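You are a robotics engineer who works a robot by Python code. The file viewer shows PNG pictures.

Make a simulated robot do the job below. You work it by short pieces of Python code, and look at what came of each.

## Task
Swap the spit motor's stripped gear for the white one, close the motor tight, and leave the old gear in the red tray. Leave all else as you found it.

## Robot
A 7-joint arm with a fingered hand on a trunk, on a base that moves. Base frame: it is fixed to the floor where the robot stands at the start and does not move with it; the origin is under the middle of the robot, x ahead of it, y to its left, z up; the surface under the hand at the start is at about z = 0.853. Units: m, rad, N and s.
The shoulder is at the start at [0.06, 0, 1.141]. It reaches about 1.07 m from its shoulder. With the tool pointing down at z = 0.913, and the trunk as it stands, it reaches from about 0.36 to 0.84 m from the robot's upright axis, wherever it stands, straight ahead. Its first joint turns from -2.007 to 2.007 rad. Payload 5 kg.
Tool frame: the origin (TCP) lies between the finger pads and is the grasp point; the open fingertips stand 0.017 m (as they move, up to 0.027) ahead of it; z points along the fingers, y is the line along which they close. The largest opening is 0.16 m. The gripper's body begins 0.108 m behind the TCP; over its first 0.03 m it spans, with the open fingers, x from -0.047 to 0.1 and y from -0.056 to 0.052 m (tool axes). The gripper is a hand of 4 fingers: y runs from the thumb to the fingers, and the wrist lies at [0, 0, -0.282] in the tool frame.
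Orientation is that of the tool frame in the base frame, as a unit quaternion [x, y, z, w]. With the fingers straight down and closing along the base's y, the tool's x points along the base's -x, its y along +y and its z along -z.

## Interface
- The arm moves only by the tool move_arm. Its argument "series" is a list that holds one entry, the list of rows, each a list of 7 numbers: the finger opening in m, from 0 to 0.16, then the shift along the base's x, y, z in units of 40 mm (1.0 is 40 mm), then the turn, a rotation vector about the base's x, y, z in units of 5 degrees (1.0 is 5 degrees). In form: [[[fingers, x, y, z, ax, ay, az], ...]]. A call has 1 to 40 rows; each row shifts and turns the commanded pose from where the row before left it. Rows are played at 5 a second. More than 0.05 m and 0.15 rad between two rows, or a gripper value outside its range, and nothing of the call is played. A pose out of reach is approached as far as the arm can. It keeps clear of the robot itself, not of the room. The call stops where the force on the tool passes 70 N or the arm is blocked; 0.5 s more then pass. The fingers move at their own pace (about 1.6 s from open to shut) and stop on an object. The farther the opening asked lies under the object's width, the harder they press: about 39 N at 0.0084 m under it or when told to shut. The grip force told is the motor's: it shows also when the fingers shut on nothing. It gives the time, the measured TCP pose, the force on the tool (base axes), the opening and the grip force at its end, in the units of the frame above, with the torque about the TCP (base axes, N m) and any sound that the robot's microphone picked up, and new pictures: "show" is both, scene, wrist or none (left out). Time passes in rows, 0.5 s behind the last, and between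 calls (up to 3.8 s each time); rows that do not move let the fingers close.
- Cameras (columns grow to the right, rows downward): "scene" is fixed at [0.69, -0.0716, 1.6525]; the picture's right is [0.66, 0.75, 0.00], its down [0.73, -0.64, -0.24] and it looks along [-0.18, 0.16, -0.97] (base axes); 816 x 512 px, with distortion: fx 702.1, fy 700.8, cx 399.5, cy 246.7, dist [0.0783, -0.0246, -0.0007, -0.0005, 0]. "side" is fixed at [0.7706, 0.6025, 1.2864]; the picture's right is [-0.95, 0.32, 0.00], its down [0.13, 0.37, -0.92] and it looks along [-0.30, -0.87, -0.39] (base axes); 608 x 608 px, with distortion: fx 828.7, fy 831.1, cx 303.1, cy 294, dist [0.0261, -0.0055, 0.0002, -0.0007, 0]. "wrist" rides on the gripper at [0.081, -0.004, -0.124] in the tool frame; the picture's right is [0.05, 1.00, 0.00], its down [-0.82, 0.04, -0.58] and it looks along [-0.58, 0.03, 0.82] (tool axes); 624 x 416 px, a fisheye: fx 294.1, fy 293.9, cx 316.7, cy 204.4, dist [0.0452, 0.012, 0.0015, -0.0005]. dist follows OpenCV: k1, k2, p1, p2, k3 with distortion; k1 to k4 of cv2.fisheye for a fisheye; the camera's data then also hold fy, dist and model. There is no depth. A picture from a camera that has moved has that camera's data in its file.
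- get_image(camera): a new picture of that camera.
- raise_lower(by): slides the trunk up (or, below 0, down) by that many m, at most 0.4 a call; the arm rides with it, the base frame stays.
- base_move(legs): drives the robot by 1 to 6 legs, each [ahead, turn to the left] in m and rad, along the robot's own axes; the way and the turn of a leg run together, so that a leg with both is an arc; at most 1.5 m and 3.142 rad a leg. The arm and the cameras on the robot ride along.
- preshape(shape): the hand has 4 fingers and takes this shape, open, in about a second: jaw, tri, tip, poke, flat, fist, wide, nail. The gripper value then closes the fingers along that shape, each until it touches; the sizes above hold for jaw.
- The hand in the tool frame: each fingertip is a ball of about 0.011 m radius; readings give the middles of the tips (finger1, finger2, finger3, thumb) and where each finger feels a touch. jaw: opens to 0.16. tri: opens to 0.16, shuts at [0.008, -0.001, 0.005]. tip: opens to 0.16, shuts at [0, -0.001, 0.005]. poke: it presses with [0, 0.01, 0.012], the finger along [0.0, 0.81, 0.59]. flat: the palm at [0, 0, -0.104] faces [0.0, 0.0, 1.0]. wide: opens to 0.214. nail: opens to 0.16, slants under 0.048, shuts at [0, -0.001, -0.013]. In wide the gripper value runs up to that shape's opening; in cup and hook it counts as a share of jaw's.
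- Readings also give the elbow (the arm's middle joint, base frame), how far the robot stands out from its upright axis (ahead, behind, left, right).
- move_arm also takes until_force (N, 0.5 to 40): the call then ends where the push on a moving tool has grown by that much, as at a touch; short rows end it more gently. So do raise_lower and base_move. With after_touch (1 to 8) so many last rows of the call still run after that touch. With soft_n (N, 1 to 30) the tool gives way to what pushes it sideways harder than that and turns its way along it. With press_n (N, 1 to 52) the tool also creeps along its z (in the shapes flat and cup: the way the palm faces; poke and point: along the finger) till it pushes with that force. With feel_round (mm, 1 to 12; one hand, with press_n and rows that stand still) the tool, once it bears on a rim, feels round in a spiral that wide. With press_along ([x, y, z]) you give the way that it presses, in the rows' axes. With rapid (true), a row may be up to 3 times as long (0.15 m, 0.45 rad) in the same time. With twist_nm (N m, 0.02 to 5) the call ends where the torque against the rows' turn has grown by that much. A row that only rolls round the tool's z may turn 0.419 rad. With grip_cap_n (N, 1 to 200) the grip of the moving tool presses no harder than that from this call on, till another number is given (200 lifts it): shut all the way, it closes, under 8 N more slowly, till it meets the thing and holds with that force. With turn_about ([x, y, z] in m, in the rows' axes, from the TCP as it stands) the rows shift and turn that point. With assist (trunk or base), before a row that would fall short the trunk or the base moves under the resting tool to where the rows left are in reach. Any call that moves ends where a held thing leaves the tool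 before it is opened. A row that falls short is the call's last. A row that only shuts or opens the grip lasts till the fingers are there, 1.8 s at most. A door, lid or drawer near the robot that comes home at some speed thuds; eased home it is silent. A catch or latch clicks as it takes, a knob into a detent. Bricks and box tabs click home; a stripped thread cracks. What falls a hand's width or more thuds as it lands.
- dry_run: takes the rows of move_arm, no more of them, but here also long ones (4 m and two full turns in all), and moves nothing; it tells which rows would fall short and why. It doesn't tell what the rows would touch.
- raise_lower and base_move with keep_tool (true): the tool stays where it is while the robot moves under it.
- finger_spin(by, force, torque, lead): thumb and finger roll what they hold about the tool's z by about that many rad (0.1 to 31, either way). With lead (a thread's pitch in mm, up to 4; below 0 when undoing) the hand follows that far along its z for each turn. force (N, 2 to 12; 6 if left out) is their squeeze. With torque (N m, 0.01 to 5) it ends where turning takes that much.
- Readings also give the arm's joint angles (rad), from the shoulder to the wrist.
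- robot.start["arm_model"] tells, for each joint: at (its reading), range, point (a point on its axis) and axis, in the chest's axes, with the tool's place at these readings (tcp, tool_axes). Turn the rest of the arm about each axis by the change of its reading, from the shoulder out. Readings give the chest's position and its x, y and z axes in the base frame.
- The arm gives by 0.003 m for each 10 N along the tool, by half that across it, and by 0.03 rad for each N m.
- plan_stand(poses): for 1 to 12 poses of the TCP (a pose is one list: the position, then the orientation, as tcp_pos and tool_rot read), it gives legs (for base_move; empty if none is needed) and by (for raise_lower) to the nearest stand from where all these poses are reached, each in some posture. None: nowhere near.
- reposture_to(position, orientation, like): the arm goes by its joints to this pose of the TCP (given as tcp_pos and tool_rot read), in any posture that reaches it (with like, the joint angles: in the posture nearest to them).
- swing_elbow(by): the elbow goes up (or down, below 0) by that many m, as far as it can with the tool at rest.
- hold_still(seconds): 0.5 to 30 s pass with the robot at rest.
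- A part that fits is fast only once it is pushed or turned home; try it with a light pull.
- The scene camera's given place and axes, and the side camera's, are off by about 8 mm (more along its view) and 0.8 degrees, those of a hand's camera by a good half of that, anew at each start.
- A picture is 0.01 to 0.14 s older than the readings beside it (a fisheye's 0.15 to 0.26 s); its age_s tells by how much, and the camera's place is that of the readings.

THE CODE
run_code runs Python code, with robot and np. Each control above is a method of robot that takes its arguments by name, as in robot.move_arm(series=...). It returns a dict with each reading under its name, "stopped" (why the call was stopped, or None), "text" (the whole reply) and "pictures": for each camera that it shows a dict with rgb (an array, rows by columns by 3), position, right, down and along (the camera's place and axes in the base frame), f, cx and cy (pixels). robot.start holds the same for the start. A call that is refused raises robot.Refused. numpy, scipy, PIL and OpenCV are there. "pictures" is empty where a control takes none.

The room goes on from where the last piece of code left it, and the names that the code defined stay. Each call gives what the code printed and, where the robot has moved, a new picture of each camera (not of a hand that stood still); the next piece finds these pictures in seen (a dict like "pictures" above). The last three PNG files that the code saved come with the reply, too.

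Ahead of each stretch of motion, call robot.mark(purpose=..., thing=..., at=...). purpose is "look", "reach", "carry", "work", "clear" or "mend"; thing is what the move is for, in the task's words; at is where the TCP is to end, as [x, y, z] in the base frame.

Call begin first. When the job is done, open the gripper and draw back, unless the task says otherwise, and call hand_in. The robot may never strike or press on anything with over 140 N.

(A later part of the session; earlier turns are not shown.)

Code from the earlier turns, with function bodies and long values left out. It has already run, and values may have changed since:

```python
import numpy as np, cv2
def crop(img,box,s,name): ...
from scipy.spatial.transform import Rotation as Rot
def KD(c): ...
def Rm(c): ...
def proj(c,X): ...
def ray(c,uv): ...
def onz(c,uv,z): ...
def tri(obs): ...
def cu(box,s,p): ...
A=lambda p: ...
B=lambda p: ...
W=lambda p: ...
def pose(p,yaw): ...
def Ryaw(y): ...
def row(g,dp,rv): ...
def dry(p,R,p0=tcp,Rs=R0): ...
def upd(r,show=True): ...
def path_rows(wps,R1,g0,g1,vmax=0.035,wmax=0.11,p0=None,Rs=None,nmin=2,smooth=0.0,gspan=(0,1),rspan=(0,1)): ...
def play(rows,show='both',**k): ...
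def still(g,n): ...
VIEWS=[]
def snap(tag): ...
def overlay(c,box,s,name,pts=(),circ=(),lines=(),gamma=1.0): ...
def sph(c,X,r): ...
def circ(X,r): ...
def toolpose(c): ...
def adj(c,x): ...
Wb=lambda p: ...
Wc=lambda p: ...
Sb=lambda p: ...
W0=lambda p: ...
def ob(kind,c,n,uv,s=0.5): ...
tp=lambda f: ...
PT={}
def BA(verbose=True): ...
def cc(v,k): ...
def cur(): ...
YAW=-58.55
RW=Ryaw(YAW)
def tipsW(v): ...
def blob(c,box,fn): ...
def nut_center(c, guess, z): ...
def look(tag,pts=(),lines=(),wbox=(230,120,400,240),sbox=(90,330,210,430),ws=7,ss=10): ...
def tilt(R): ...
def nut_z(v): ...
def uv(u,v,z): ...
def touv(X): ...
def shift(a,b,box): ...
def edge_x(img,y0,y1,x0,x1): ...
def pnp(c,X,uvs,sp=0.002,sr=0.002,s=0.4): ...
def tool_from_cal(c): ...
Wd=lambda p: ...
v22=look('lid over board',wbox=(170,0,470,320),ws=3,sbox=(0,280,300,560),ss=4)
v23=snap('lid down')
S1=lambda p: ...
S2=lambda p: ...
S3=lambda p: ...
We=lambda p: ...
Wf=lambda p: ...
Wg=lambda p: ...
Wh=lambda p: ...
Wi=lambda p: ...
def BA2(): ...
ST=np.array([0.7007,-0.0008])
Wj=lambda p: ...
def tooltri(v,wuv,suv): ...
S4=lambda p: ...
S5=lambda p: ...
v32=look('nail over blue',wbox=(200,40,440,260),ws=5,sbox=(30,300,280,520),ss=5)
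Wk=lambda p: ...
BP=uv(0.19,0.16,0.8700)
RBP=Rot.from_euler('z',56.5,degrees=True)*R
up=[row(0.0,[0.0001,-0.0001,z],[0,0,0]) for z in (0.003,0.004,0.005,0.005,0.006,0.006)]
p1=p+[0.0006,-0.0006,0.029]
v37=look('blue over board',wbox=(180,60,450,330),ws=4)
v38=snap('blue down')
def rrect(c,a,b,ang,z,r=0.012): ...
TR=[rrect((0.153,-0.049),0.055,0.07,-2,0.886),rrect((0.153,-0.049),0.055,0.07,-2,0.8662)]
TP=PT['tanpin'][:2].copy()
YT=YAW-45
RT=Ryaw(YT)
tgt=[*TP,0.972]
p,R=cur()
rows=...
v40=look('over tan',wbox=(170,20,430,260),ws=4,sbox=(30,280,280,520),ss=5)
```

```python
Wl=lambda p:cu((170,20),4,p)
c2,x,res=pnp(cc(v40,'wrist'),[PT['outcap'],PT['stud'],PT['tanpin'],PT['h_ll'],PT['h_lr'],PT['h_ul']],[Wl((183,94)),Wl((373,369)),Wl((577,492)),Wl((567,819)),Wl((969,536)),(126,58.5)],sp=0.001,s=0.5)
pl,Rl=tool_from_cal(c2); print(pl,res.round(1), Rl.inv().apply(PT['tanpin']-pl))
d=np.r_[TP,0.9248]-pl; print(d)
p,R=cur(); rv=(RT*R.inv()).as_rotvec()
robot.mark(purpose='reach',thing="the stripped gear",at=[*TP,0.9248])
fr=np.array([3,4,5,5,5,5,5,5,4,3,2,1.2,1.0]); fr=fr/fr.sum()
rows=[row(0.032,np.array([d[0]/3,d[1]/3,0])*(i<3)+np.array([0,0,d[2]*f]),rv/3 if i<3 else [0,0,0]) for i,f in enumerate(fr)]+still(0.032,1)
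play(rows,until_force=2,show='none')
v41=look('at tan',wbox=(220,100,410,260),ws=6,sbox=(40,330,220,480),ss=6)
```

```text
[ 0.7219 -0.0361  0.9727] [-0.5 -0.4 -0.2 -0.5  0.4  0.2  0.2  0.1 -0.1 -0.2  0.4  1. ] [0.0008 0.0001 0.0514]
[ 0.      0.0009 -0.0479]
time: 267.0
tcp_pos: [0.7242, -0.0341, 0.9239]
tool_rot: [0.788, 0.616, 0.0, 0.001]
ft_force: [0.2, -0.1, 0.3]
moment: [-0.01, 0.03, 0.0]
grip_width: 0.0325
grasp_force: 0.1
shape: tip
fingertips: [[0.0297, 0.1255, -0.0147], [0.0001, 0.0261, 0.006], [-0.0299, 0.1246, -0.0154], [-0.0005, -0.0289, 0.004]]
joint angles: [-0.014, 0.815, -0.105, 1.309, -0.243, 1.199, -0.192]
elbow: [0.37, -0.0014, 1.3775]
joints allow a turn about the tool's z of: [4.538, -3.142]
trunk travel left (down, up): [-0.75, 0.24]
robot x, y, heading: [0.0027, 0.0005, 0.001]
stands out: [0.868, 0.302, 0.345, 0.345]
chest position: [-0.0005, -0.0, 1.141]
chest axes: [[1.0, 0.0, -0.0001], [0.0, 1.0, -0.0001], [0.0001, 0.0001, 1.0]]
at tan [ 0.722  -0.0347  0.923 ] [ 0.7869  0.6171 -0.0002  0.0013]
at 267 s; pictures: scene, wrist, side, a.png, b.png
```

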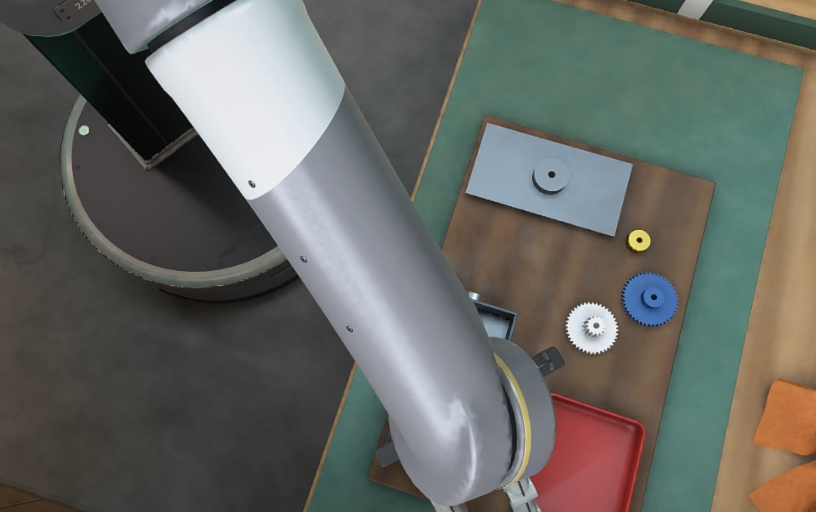

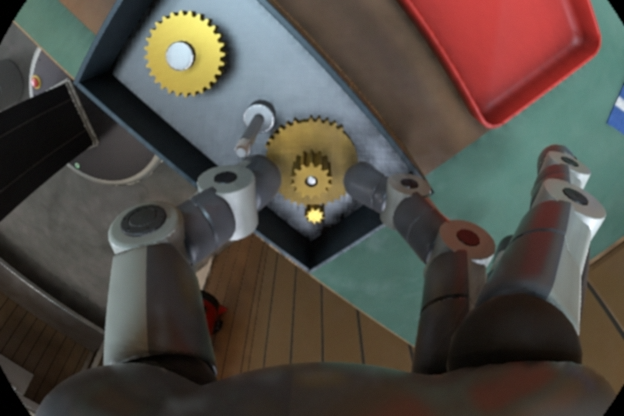

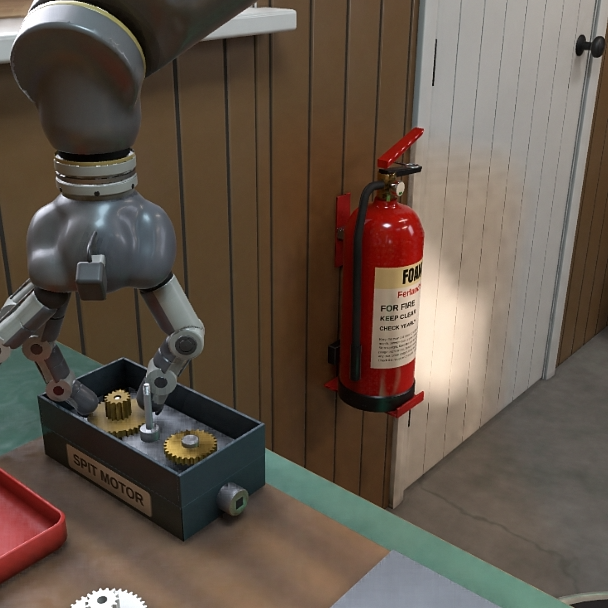

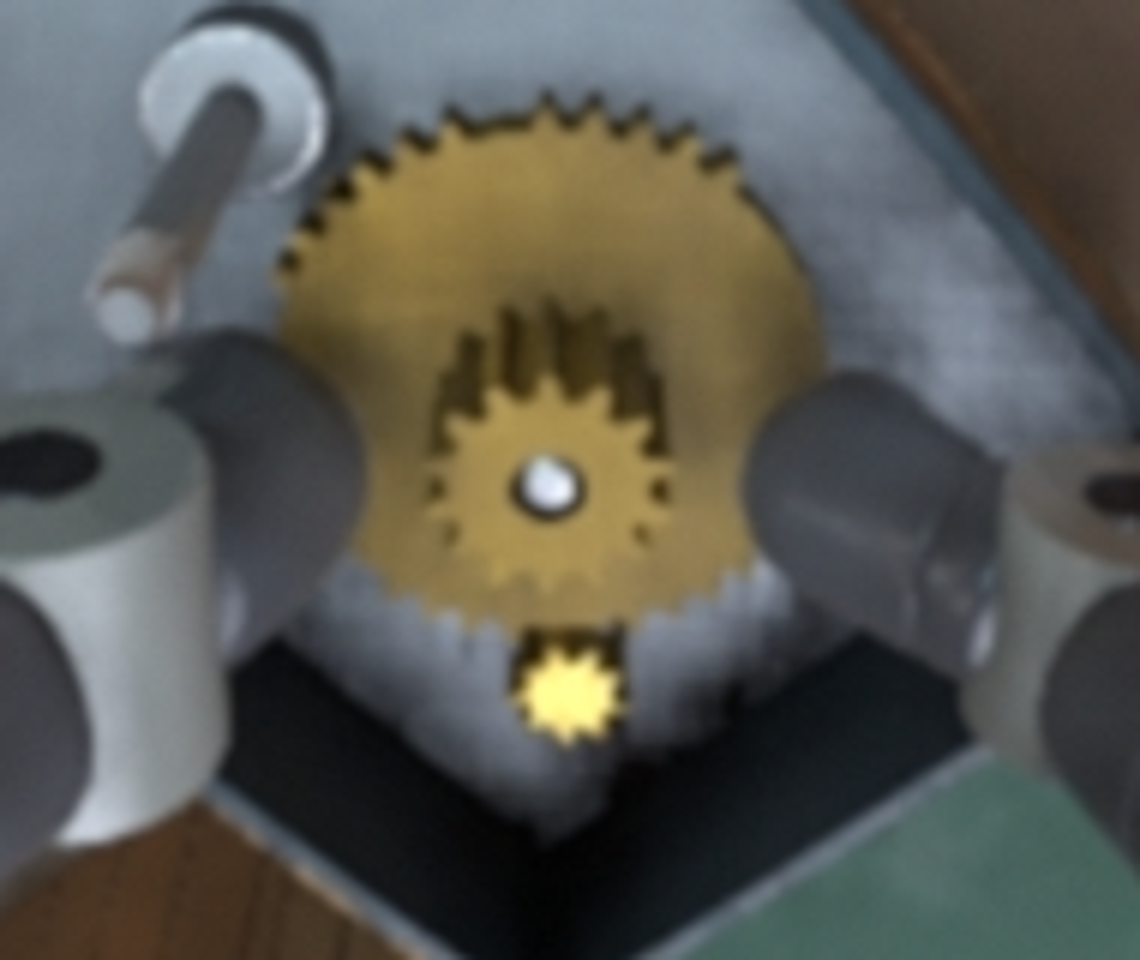

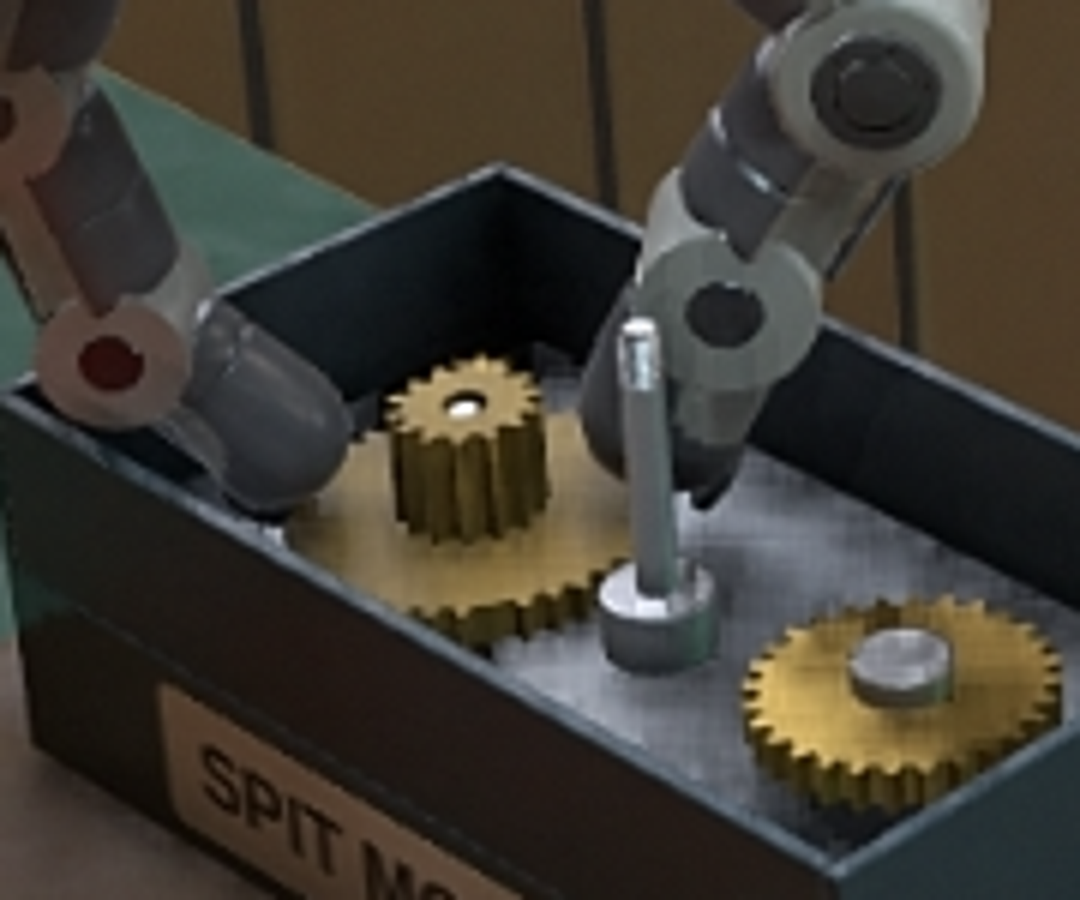

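```python
c2,x,res=pnp(cc(v41,'wrist'),[PT['outcap'],PT['stud'],PT['tanpin'],PT['h_ll'],PT['h_ul']],[(179.5,55.5),Wj((128,315)),Wj((549,487)),(309.5,271.5),(73.5,80.5)],sp=0.001,s=0.5)
pl,Rl=tool_from_cal(c2); t=Rl.inv().apply(PT['tanpin']-pl); print(pl,res.round(1),t)
p,R=cur(); d=R.apply([t[0],t[1],0])*0.8; d[2]=0.0011
robot.mark(purpose='reach',thing="the stripped gear",at=list(p+d))
play([row(0.032,d/2,[0,0,0]),row(0.028,d/2,[0,0,0])]+still(0.0,5),grip_cap_n=5,show='none')
v42=look('tan pinched',wbox=(220,100,410,260),ws=6,sbox=(40,330,220,480),ss=6)
```

```text
[ 0.723  -0.0351  0.9244] [-0.1 -0.1 -0.4 -0.9  0.4  0.3  0.2  0.7  0.3  0.5] [-0.0004 -0.001   0.0031]
time: 269.3
tcp_pos: [0.7227, -0.0357, 0.9264]
tool_rot: [0.788, 0.616, 0.0, 0.001]
ft_force: [0.7, -1.2, 0.3]
mean force: [0.14, 0.07, 0.2]
moment: [0.02, 0.0, -0.02]
grip_width: 0.0171
grasp_force: 4.7
shape: tip
fingertips: [[0.0298, 0.1084, -0.0019], [0.0004, 0.0168, 0.0061], [-0.0301, 0.1119, -0.0042], [0.0, -0.0205, 0.0042]]
touch: [-, [0.0001, 0.0083, 0.0059], -, [0.0003, -0.0097, 0.004]]
joint angles: [-0.014, 0.813, -0.105, 1.309, -0.243, 1.199, -0.192]
elbow: [0.3674, -0.0007, 1.3782]
joints allow a turn about the tool's z of: [4.538, -3.142]
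trunk travel left (down, up): [-0.75, 0.24]
robot x, y, heading: [0.0027, 0.0005, 0.001]
stands out: [0.852, 0.302, 0.345, 0.345]
chest position: [-0.0004, -0.0, 1.141]
chest axes: [[1.0, 0.0, -0.0001], [0.0, 1.0, 0.0], [0.0001, 0.0, 1.0]]
tan pinched [ 0.7214 -0.0356  0.9259] [ 0.7874  0.6165 -0.0002  0.001 ]
at 269 s; pictures: scene, wrist, side, a.png, b.png
```

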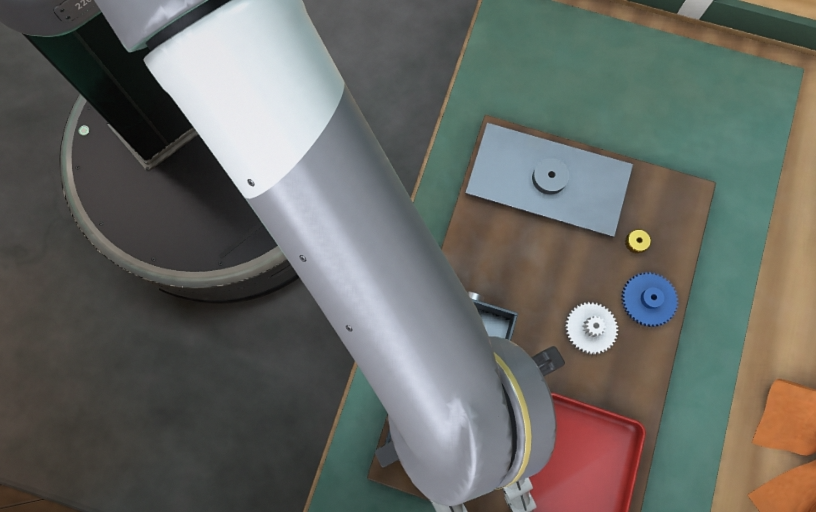

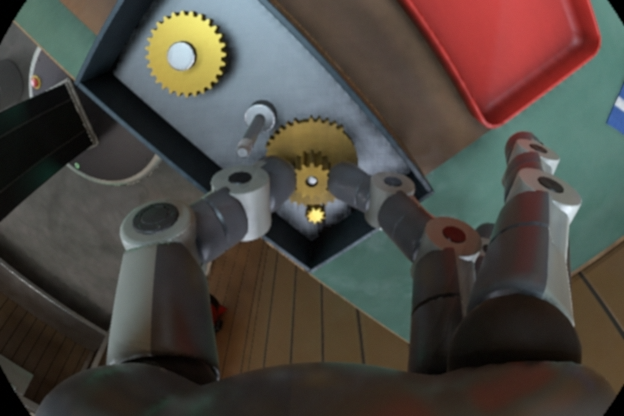

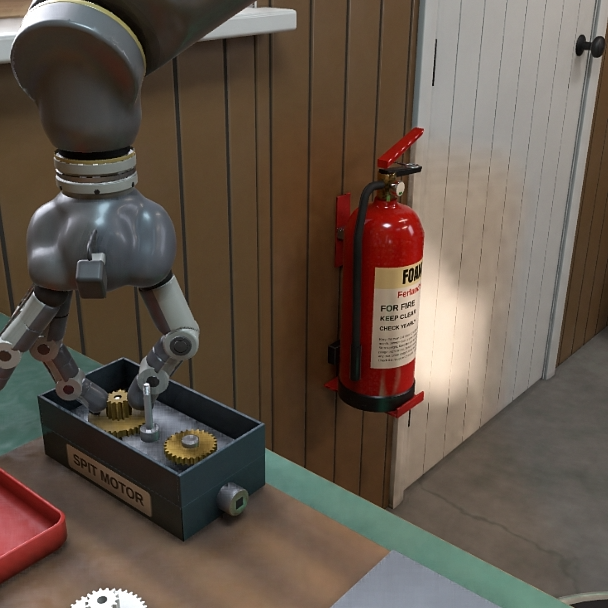

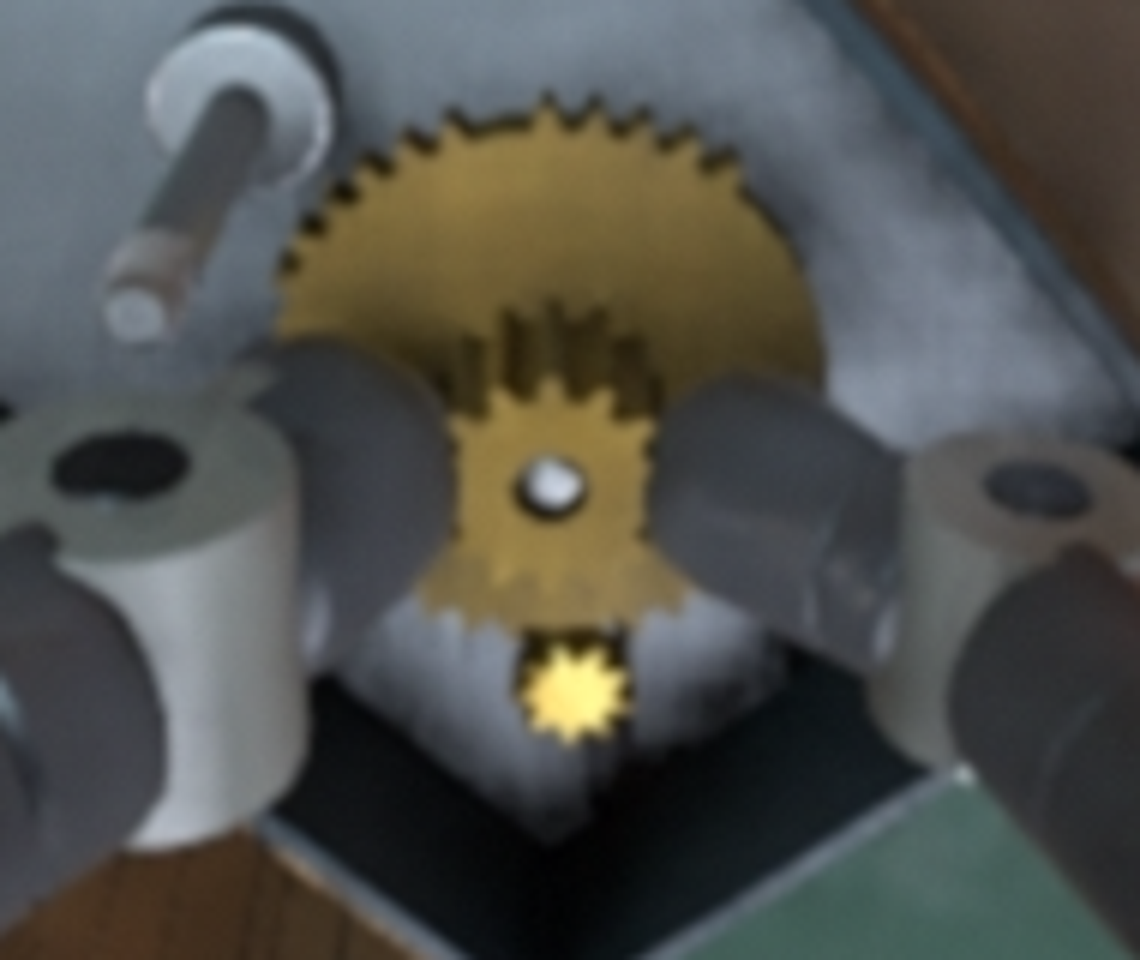

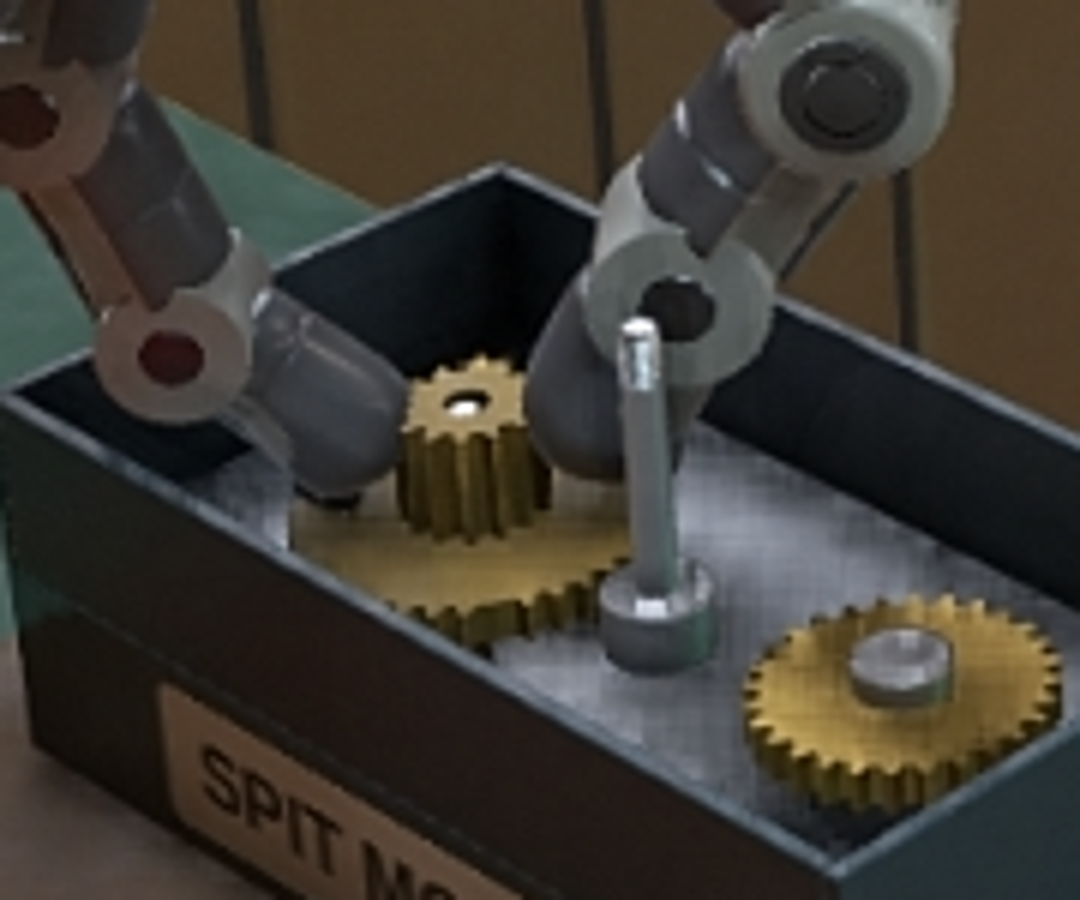

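```python
p,R=cur(); TAN_SEAT=(v42['p'],v42['R'],v42)
robot.mark(purpose='carry',thing="the stripped gear",at=list(p+[0,0,0.04]))
play([row(0.0,[0,0,z],[0,0,0]) for z in (0.001,0.002,0.003,0.004,0.005,0.005,0.005,0.005,0.005,0.005)],grip_cap_n=5,until_force=6,show='none')
v43=look('tan up',wbox=(220,100,410,260),ws=6,sbox=(40,310,220,480),ss=6)
TRP=uv(0.146,-0.02,0.895); print(TRP)
p,R=cur()
rows=path_rows([p+[0,0,0.012],[TRP[0],TRP[1],0.975],TRP],RW,0,0,vmax=0.025,smooth=0.04,rspan=(0.05,0.8))
print(len(rows)); print(robot.dry_run(series=[rows])['text'])
```

```text
time: 271.8
tcp_pos: [0.7214, -0.0355, 0.9669]
tool_rot: [0.788, 0.616, 0.001, 0.001]
ft_force: [-0.3, -0.1, 0.4]
moment: [0.02, 0.0, 0.0]
grip_width: 0.0168
grasp_force: 5.0
shape: tip
fingertips: [[0.0303, 0.1003, 0.0015], [0.0004, 0.0168, 0.0061], [-0.0305, 0.0997, 0.002], [0.0, -0.0205, 0.0042]]
touch: [-, [0.0001, 0.009, 0.0057], -, [-0.0004, -0.0098, 0.0033]]
joint angles: [-0.016, 0.763, -0.112, 1.29, -0.274, 1.286, -0.222]
elbow: [0.3569, 0.0017, 1.3949]
joints allow a turn about the tool's z of: [4.538, -3.142]
trunk travel left (down, up): [-0.75, 0.24]
robot x, y, heading: [0.0027, 0.0005, 0.001]
stands out: [0.841, 0.302, 0.345, 0.345]
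chest position: [-0.0004, -0.0, 1.141]
chest axes: [[1.0, 0.0, -0.0002], [0.0, 1.0, -0.0001], [0.0002, 0.0001, 1.0]]
tan up [ 0.7214 -0.0357  0.9665] [ 0.7875  0.6164 -0.001   0.0016]
[0.8347 0.0574 0.895 ]
13
every row is in reach
fingertips at the last pose, as now bent (base frame): [[0.905, 0.136, 0.893], [0.85, 0.067, 0.889], [0.937, 0.085, 0.893], [0.818, 0.047, 0.891]]
at 272 s; pictures: scene, wrist, side, a.png, b.png
```

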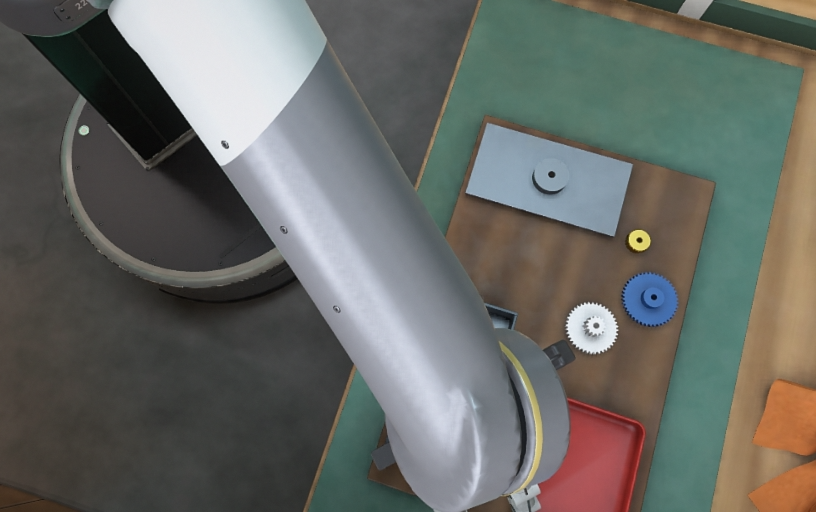

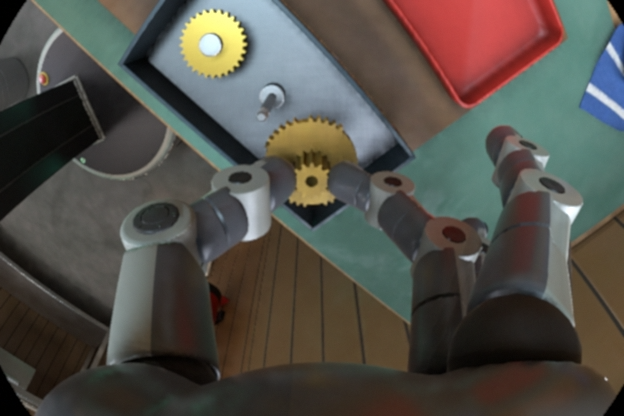

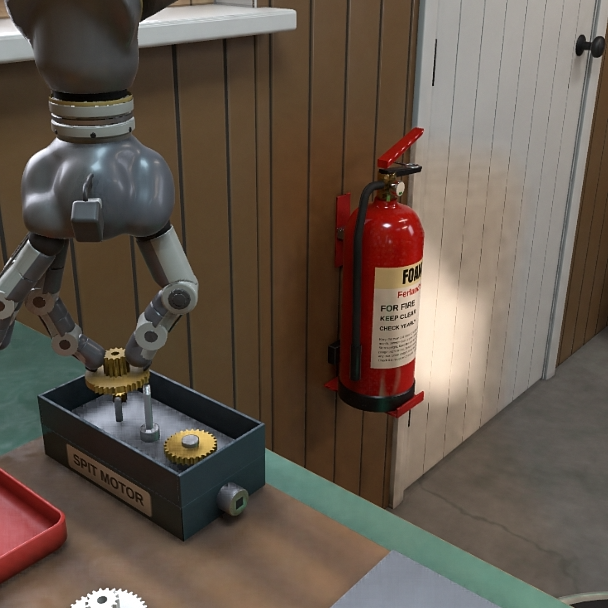

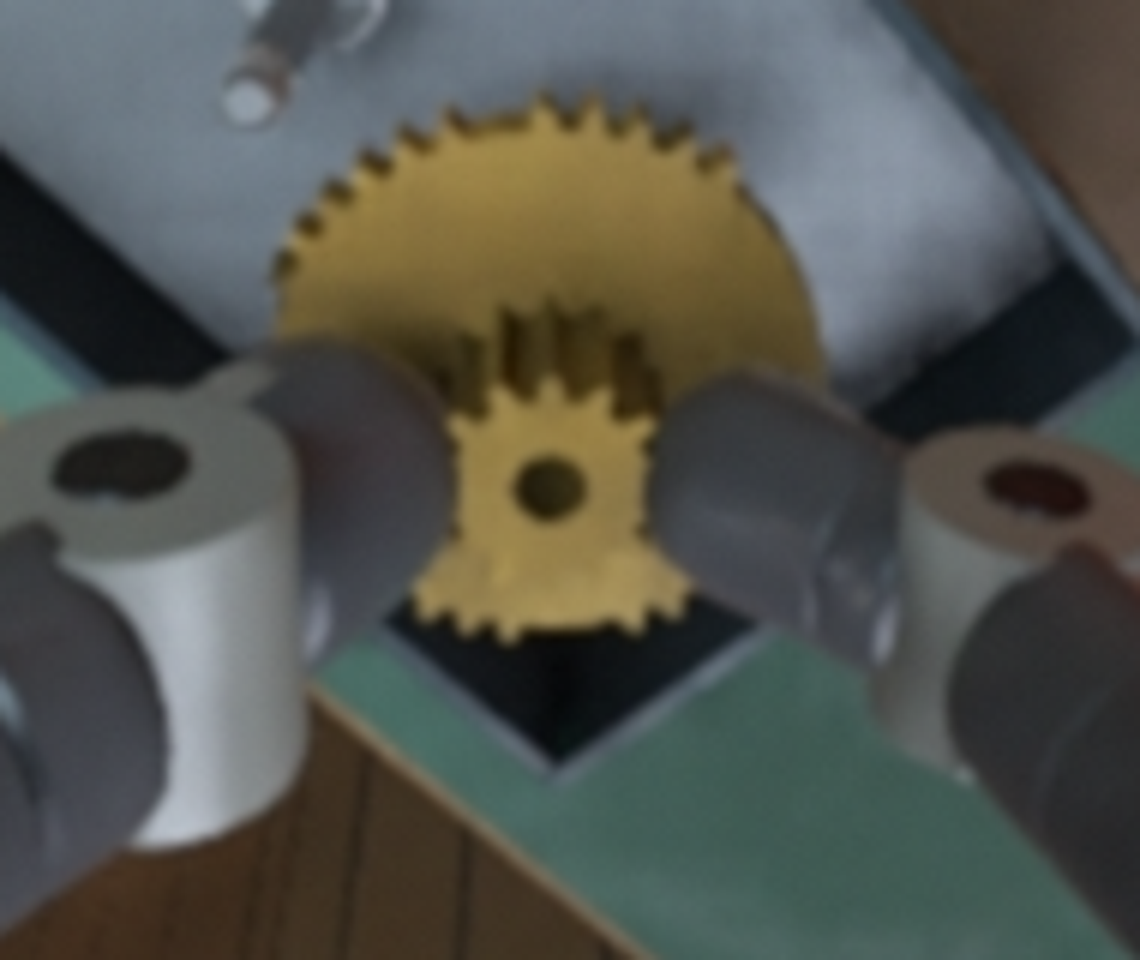

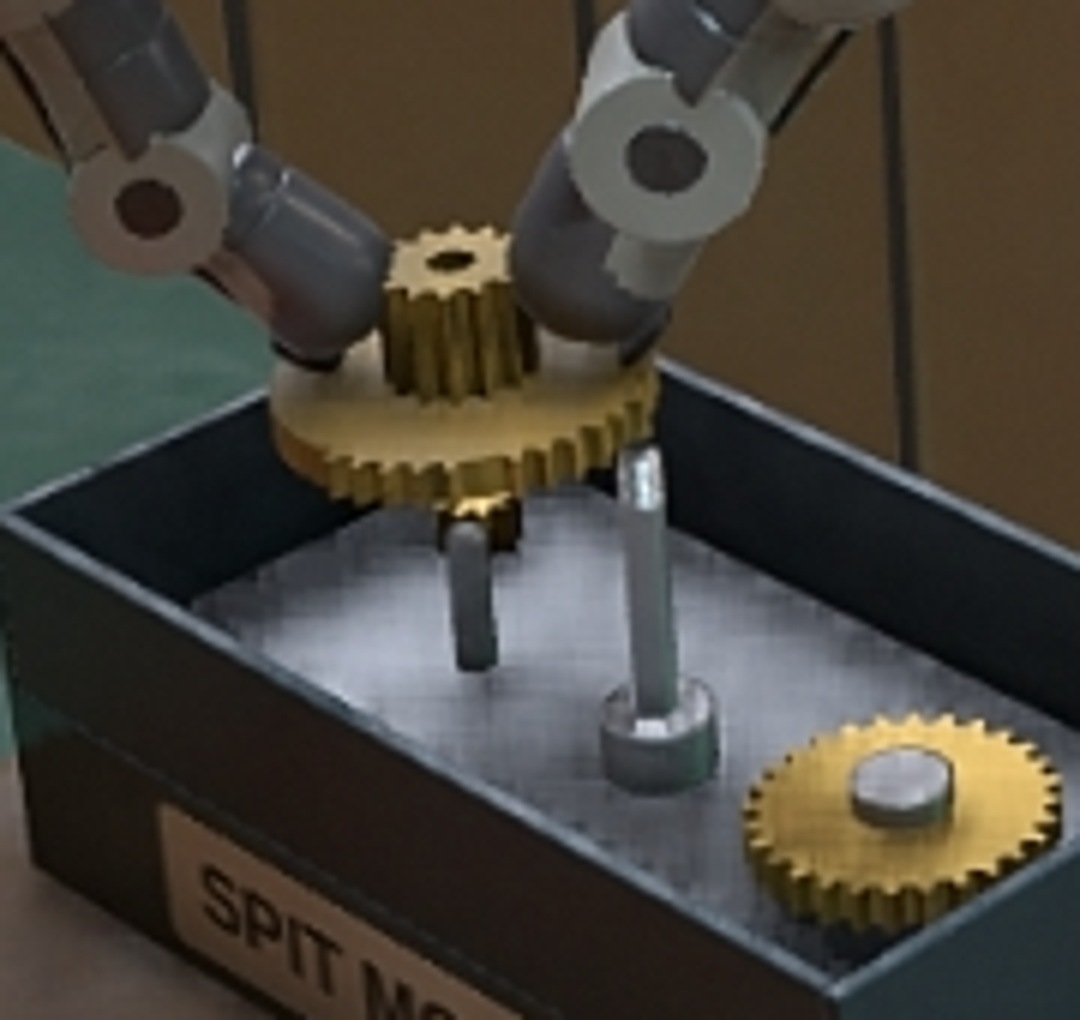

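```python
p,R=cur()
robot.mark(purpose='carry',thing="the stripped gear",at=list(TRP))
rows=path_rows([p+[0.012,0.004,0.012],[TRP[0],TRP[1],0.975],[TRP[0],TRP[1],0.919]],RW,0,0,vmax=0.025,smooth=0.04,rspan=(0.05,0.85))
play(rows,grip_cap_n=5,show='none')
v44=snap('tan over tray'); print(v44['p'],touv(v44['p']))
TR=[rrect((0.1545,-0.042),0.055,0.068,-1.5,0.8875),circ([v44['p'][0],v44['p'][1],0.872],0.029)]
overlay(cc(v44,'wrist'),(170,50,470,300),4,'a.png',lines=TR)
overlay(cc(v44,'side'),(30,345,275,520),5,'b.png',gamma=0.7)
```

```text
time: 274.7
tcp_pos: [0.8349, 0.058, 0.9182]
tool_rot: [0.49, 0.872, 0.0, 0.0]
ft_force: [0.4, 0.1, -0.5]
moment: [0.01, -0.04, -0.03]
grip_width: 0.0165
grasp_force: 4.7
shape: tip
fingertips: [[0.0303, 0.1003, 0.0015], [0.0004, 0.0168, 0.0061], [-0.0305, 0.0997, 0.002], [0.0, -0.0205, 0.0042]]
touch: [-, [-0.0003, 0.0091, 0.006], -, [0.0001, -0.0106, 0.0041]]
joint angles: [-0.073, 1.292, -0.003, 0.407, -0.531, 1.74, -1.009]
elbow: [0.4418, 0.0291, 1.2093]
joints allow a turn about the tool's z of: [4.189, -2.094]
trunk travel left (down, up): [-0.75, 0.24]
robot x, y, heading: [0.0027, 0.0005, 0.001]
stands out: [0.953, 0.302, 0.345, 0.345]
chest position: [-0.0007, -0.0, 1.141]
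chest axes: [[1.0, 0.0, 0.0001], [0.0, 1.0, -0.0001], [-0.0001, 0.0001, 1.0]]
[0.8339 0.0573 0.9162] [ 0.1453 -0.0197  0.9162]
at 275 s; pictures: scene, wrist, side, a.png, b.png
```

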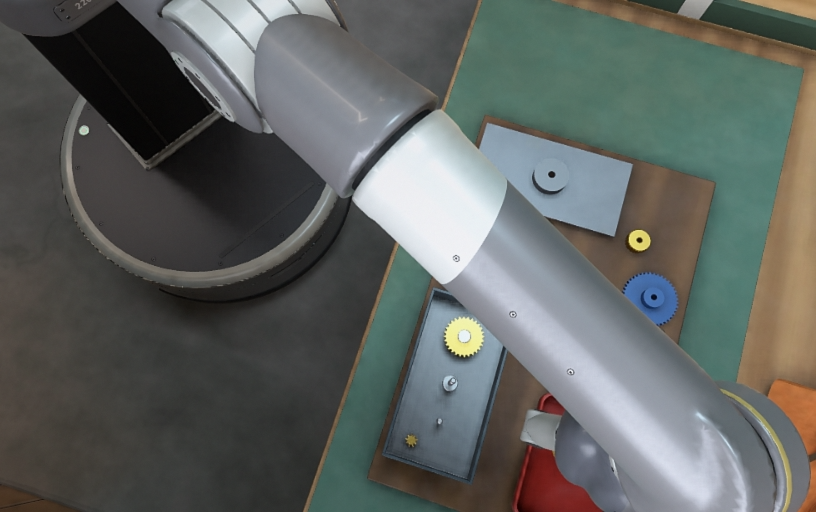

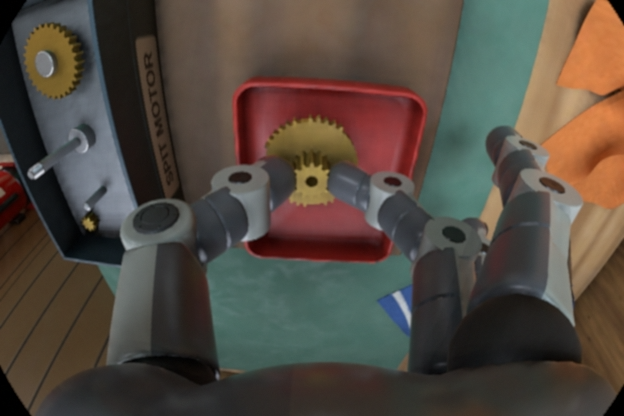

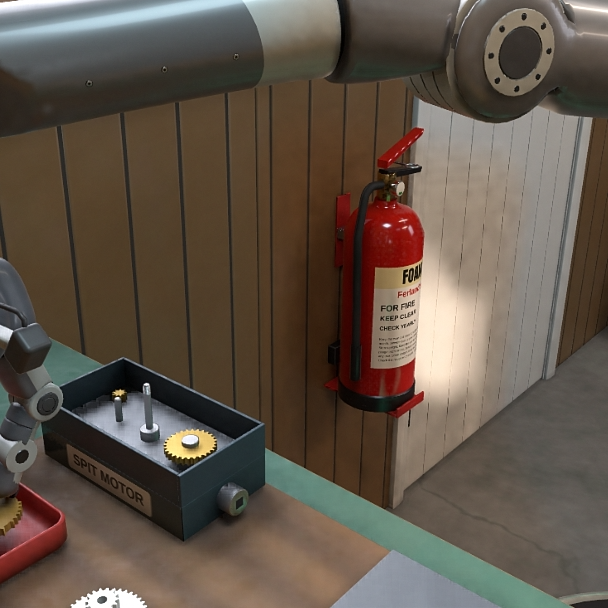

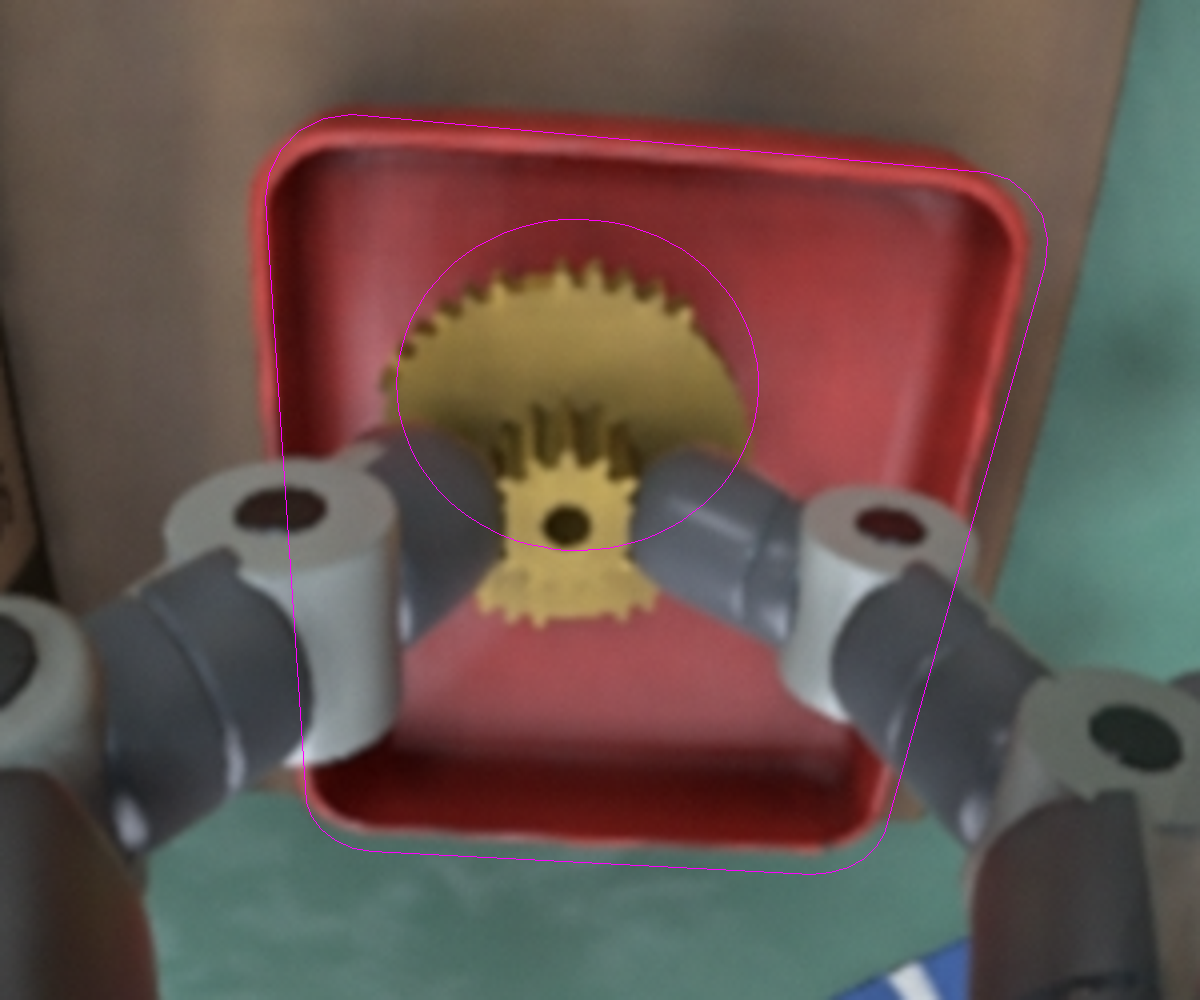

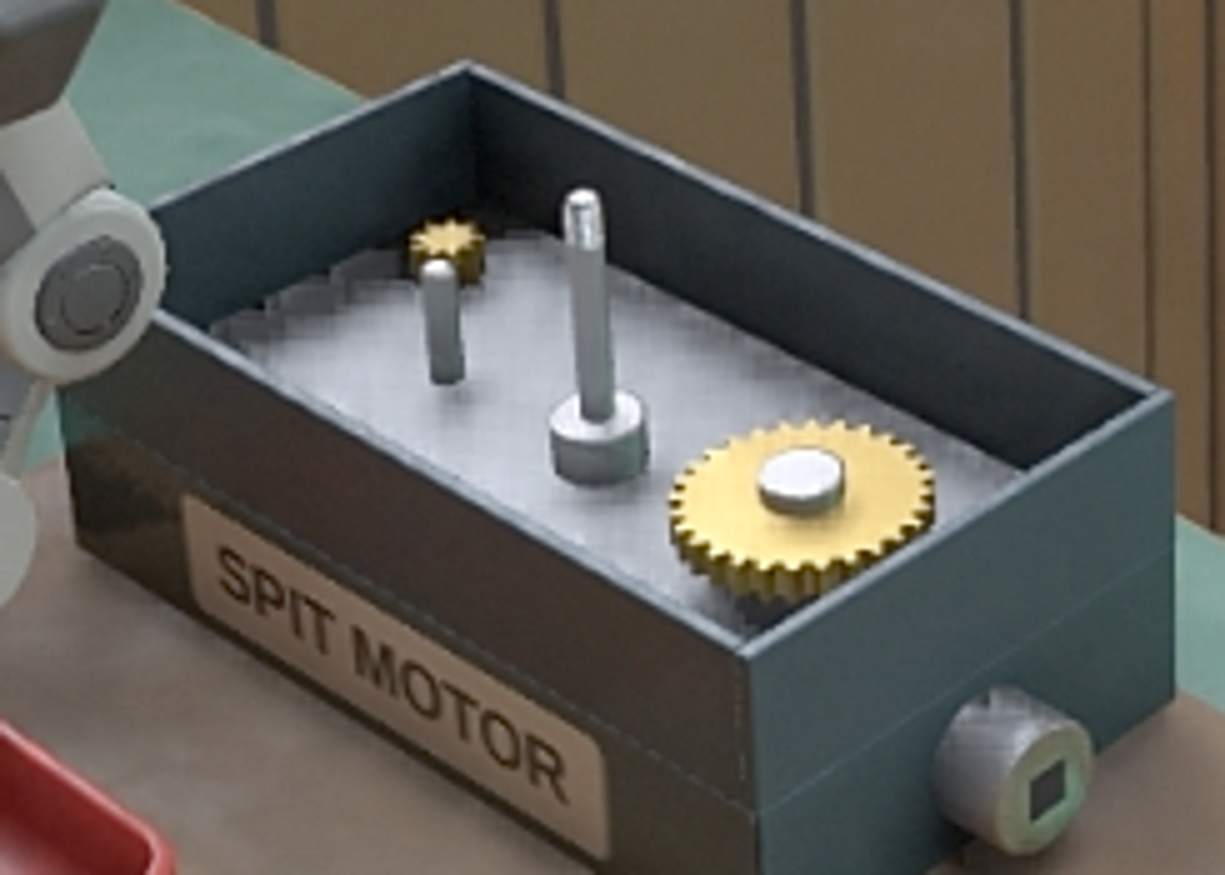

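```python
p,R=cur()
robot.mark(purpose='carry',thing="the stripped gear",at=[p[0],p[1],0.896])
play([row(0,[0,0,-0.004],[0,0,0])]*4+[row(0,[0,0,-0.0013],[0,0,0])]*9,until_force=1.8,grip_cap_n=5,show='none')
v45=snap('tan down'); print(v45['p'])
from scipy.ndimage import map_coordinates
def ring(c,C,r,n=720,mask=None):
    t=np.linspace(0,2*np.pi,n,endpoint=False); X=np.array(C)+r*np.c_[np.cos(t),np.sin(t),0*t]; q=proj(c,X)
    im=c['rgb'].astype(float)
    return t,np.stack([map_coordinates(im[...,k],[q[:,1],q[:,0]],order=1) for k in range(3)],1)
def phase(c,C,r,fn,Ns,arc=None):
    t,col=ring(c,C,r); y=fn(col); w=np.ones_like(t)
    if arc is not None:
        a=(np.degrees(t)-arc[0])%360; Lw=(arc[1]-arc[0])%360; w=np.where(a<Lw,np.sin(np.pi*a/Lw)**0.7 if True else 1,0); w=np.nan_to_num(w)
    y=y-(y*w).sum()/w.sum(); out=[]
    for N_ in Ns:
        z=(w*y*np.exp(1j*N_*t)).sum()/w.sum(); out.append((N_,round(abs(z),1),round(np.degrees(np.angle(z))/N_%(360/N_),2)))
    return sorted(out,key=lambda o:-o[1])[:3]
yel=lambda c:c[:,0]-c[:,2]; blu=lambda c:c[:,2]-c[:,0]; lum=lambda c:c.mean(1)
OC=[*PT['outcap'][:2],0.9137]
for v in (v22,v23,v37,v38,v44): print(v['tag'],'out',phase(cc(v,'scene'),OC,0.0197,yel,range(24,40)))
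print('blue',phase(cc(v23,'scene'),[*ST,0.9135],0.0298,blu,range(40,56)))
print('white',phase(cc(VIEWS[0],'scene'),[*PT['gear'][:2],0.872],0.0275,lum,range(36,52)))
print('white pinion',phase(cc(VIEWS[0],'scene'),PT['gear'],0.0098,lum,range(10,18)))
print('tan pinion',phase(cc(v40,'wrist'),PT['tanpin'],0.0098,lum,range(10,18)))
MPn=onz(cc(v44,'scene'),S1((163,958)),0.906); print(MPn,touv(MPn),np.linalg.norm(MPn[:2]-TP))
print('motor',phase(cc(v44,'scene'),MPn,0.0058,yel,range(7,14)))
overlay(cc(v44,'scene'),(395,370,475,460),12,'a.png',pts=[MPn,PT['tanpin'],PT['stud']])
```

```text
time: 277.6
tcp_pos: [0.8373, 0.0577, 0.8951]
tool_rot: [0.487, 0.873, 0.001, 0.0]
ft_force: [0.1, 0.6, 1.2]
moment: [-0.01, -0.01, 0.0]
grip_width: 0.0165
grasp_force: 4.9
shape: tip
fingertips: [[0.0303, 0.1003, 0.0015], [0.0004, 0.0168, 0.0061], [-0.0305, 0.0997, 0.002], [0.0, -0.0205, 0.0042]]
touch: [-, [0.0003, 0.0094, 0.0061], -, [0.0006, -0.0102, 0.0037]]
joint angles: [-0.073, 1.318, 0.003, 0.408, -0.518, 1.698, -0.998]
elbow: [0.4424, 0.0284, 1.2002]
joints allow a turn about the tool's z of: [4.189, -2.094]
trunk travel left (down, up): [-0.75, 0.24]
robot x, y, heading: [0.0027, 0.0005, 0.001]
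stands out: [0.955, 0.302, 0.345, 0.345]
chest position: [-0.0004, -0.0, 1.141]
chest axes: [[1.0, 0.0, -0.0002], [0.0, 1.0, -0.0001], [0.0002, 0.0001, 1.0]]
stopped in row 12: the force on the tool changed by as much as was asked; the commanded pose now lies on the row's line, as far along as the tool got
[0.836  0.0572 0.8943]
lid over board out [(28, np.float64(2.7), np.float64(9.95)), (27, np.float64(0.6), np.float64(7.86)), (25, np.float64(0.4), np.float64(5.05))]
lid down out [(28, np.float64(2.7), np.float64(9.91)), (27, np.float64(0.6), np.float64(7.96)), (25, np.float64(0.5), np.float64(4.76))]
blue over board out [(28, np.float64(3.6), np.float64(10.04)), (27, np.float64(0.5), np.float64(7.26)), (24, np.float64(0.2), np.float64(13.01))]
blue down out [(28, np.float64(3.6), np.float64(10.03)), (27, np.float64(0.7), np.float64(6.98)), (25, np.float64(0.3), np.float64(7.01))]
tan over tray out [(28, np.float64(2.6), np.float64(9.98)), (27, np.float64(0.6), np.float64(7.35)), (25, np.float64(0.4), np.float64(7.35))]
blue [(42, np.float64(3.3), np.float64(4.29)), (43, np.float64(0.9), np.float64(2.69)), (44, np.float64(0.7), np.float64(0.84))]
white [(40, np.float64(18.4), np.float64(7.38)), (39, np.float64(11.9), np.float64(5.22)), (41, np.float64(10.3), np.float64(4.98))]
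white pinion [(14, np.float64(12.8), np.float64(14.24)), (13, np.float64(4.7), np.float64(26.19)), (15, np.float64(4.7), np.float64(6.53))]
tan pinion [(14, np.float64(11.5), np.float64(1.11)), (13, np.float64(5.5), np.float64(23.55)), (15, np.float64(2.0), np.float64(7.49))]
[ 0.7175 -0.0695  0.906 ] [-0.0202 -0.0672  0.906 ] 0.034601362712819286
motor [(9, np.float64(1.4), np.float64(14.53)), (8, np.float64(1.1), np.float64(24.71)), (10, np.float64(0.7), np.float64(25.19))]
at 278 s; pictures: scene, wrist, side, a.png
```

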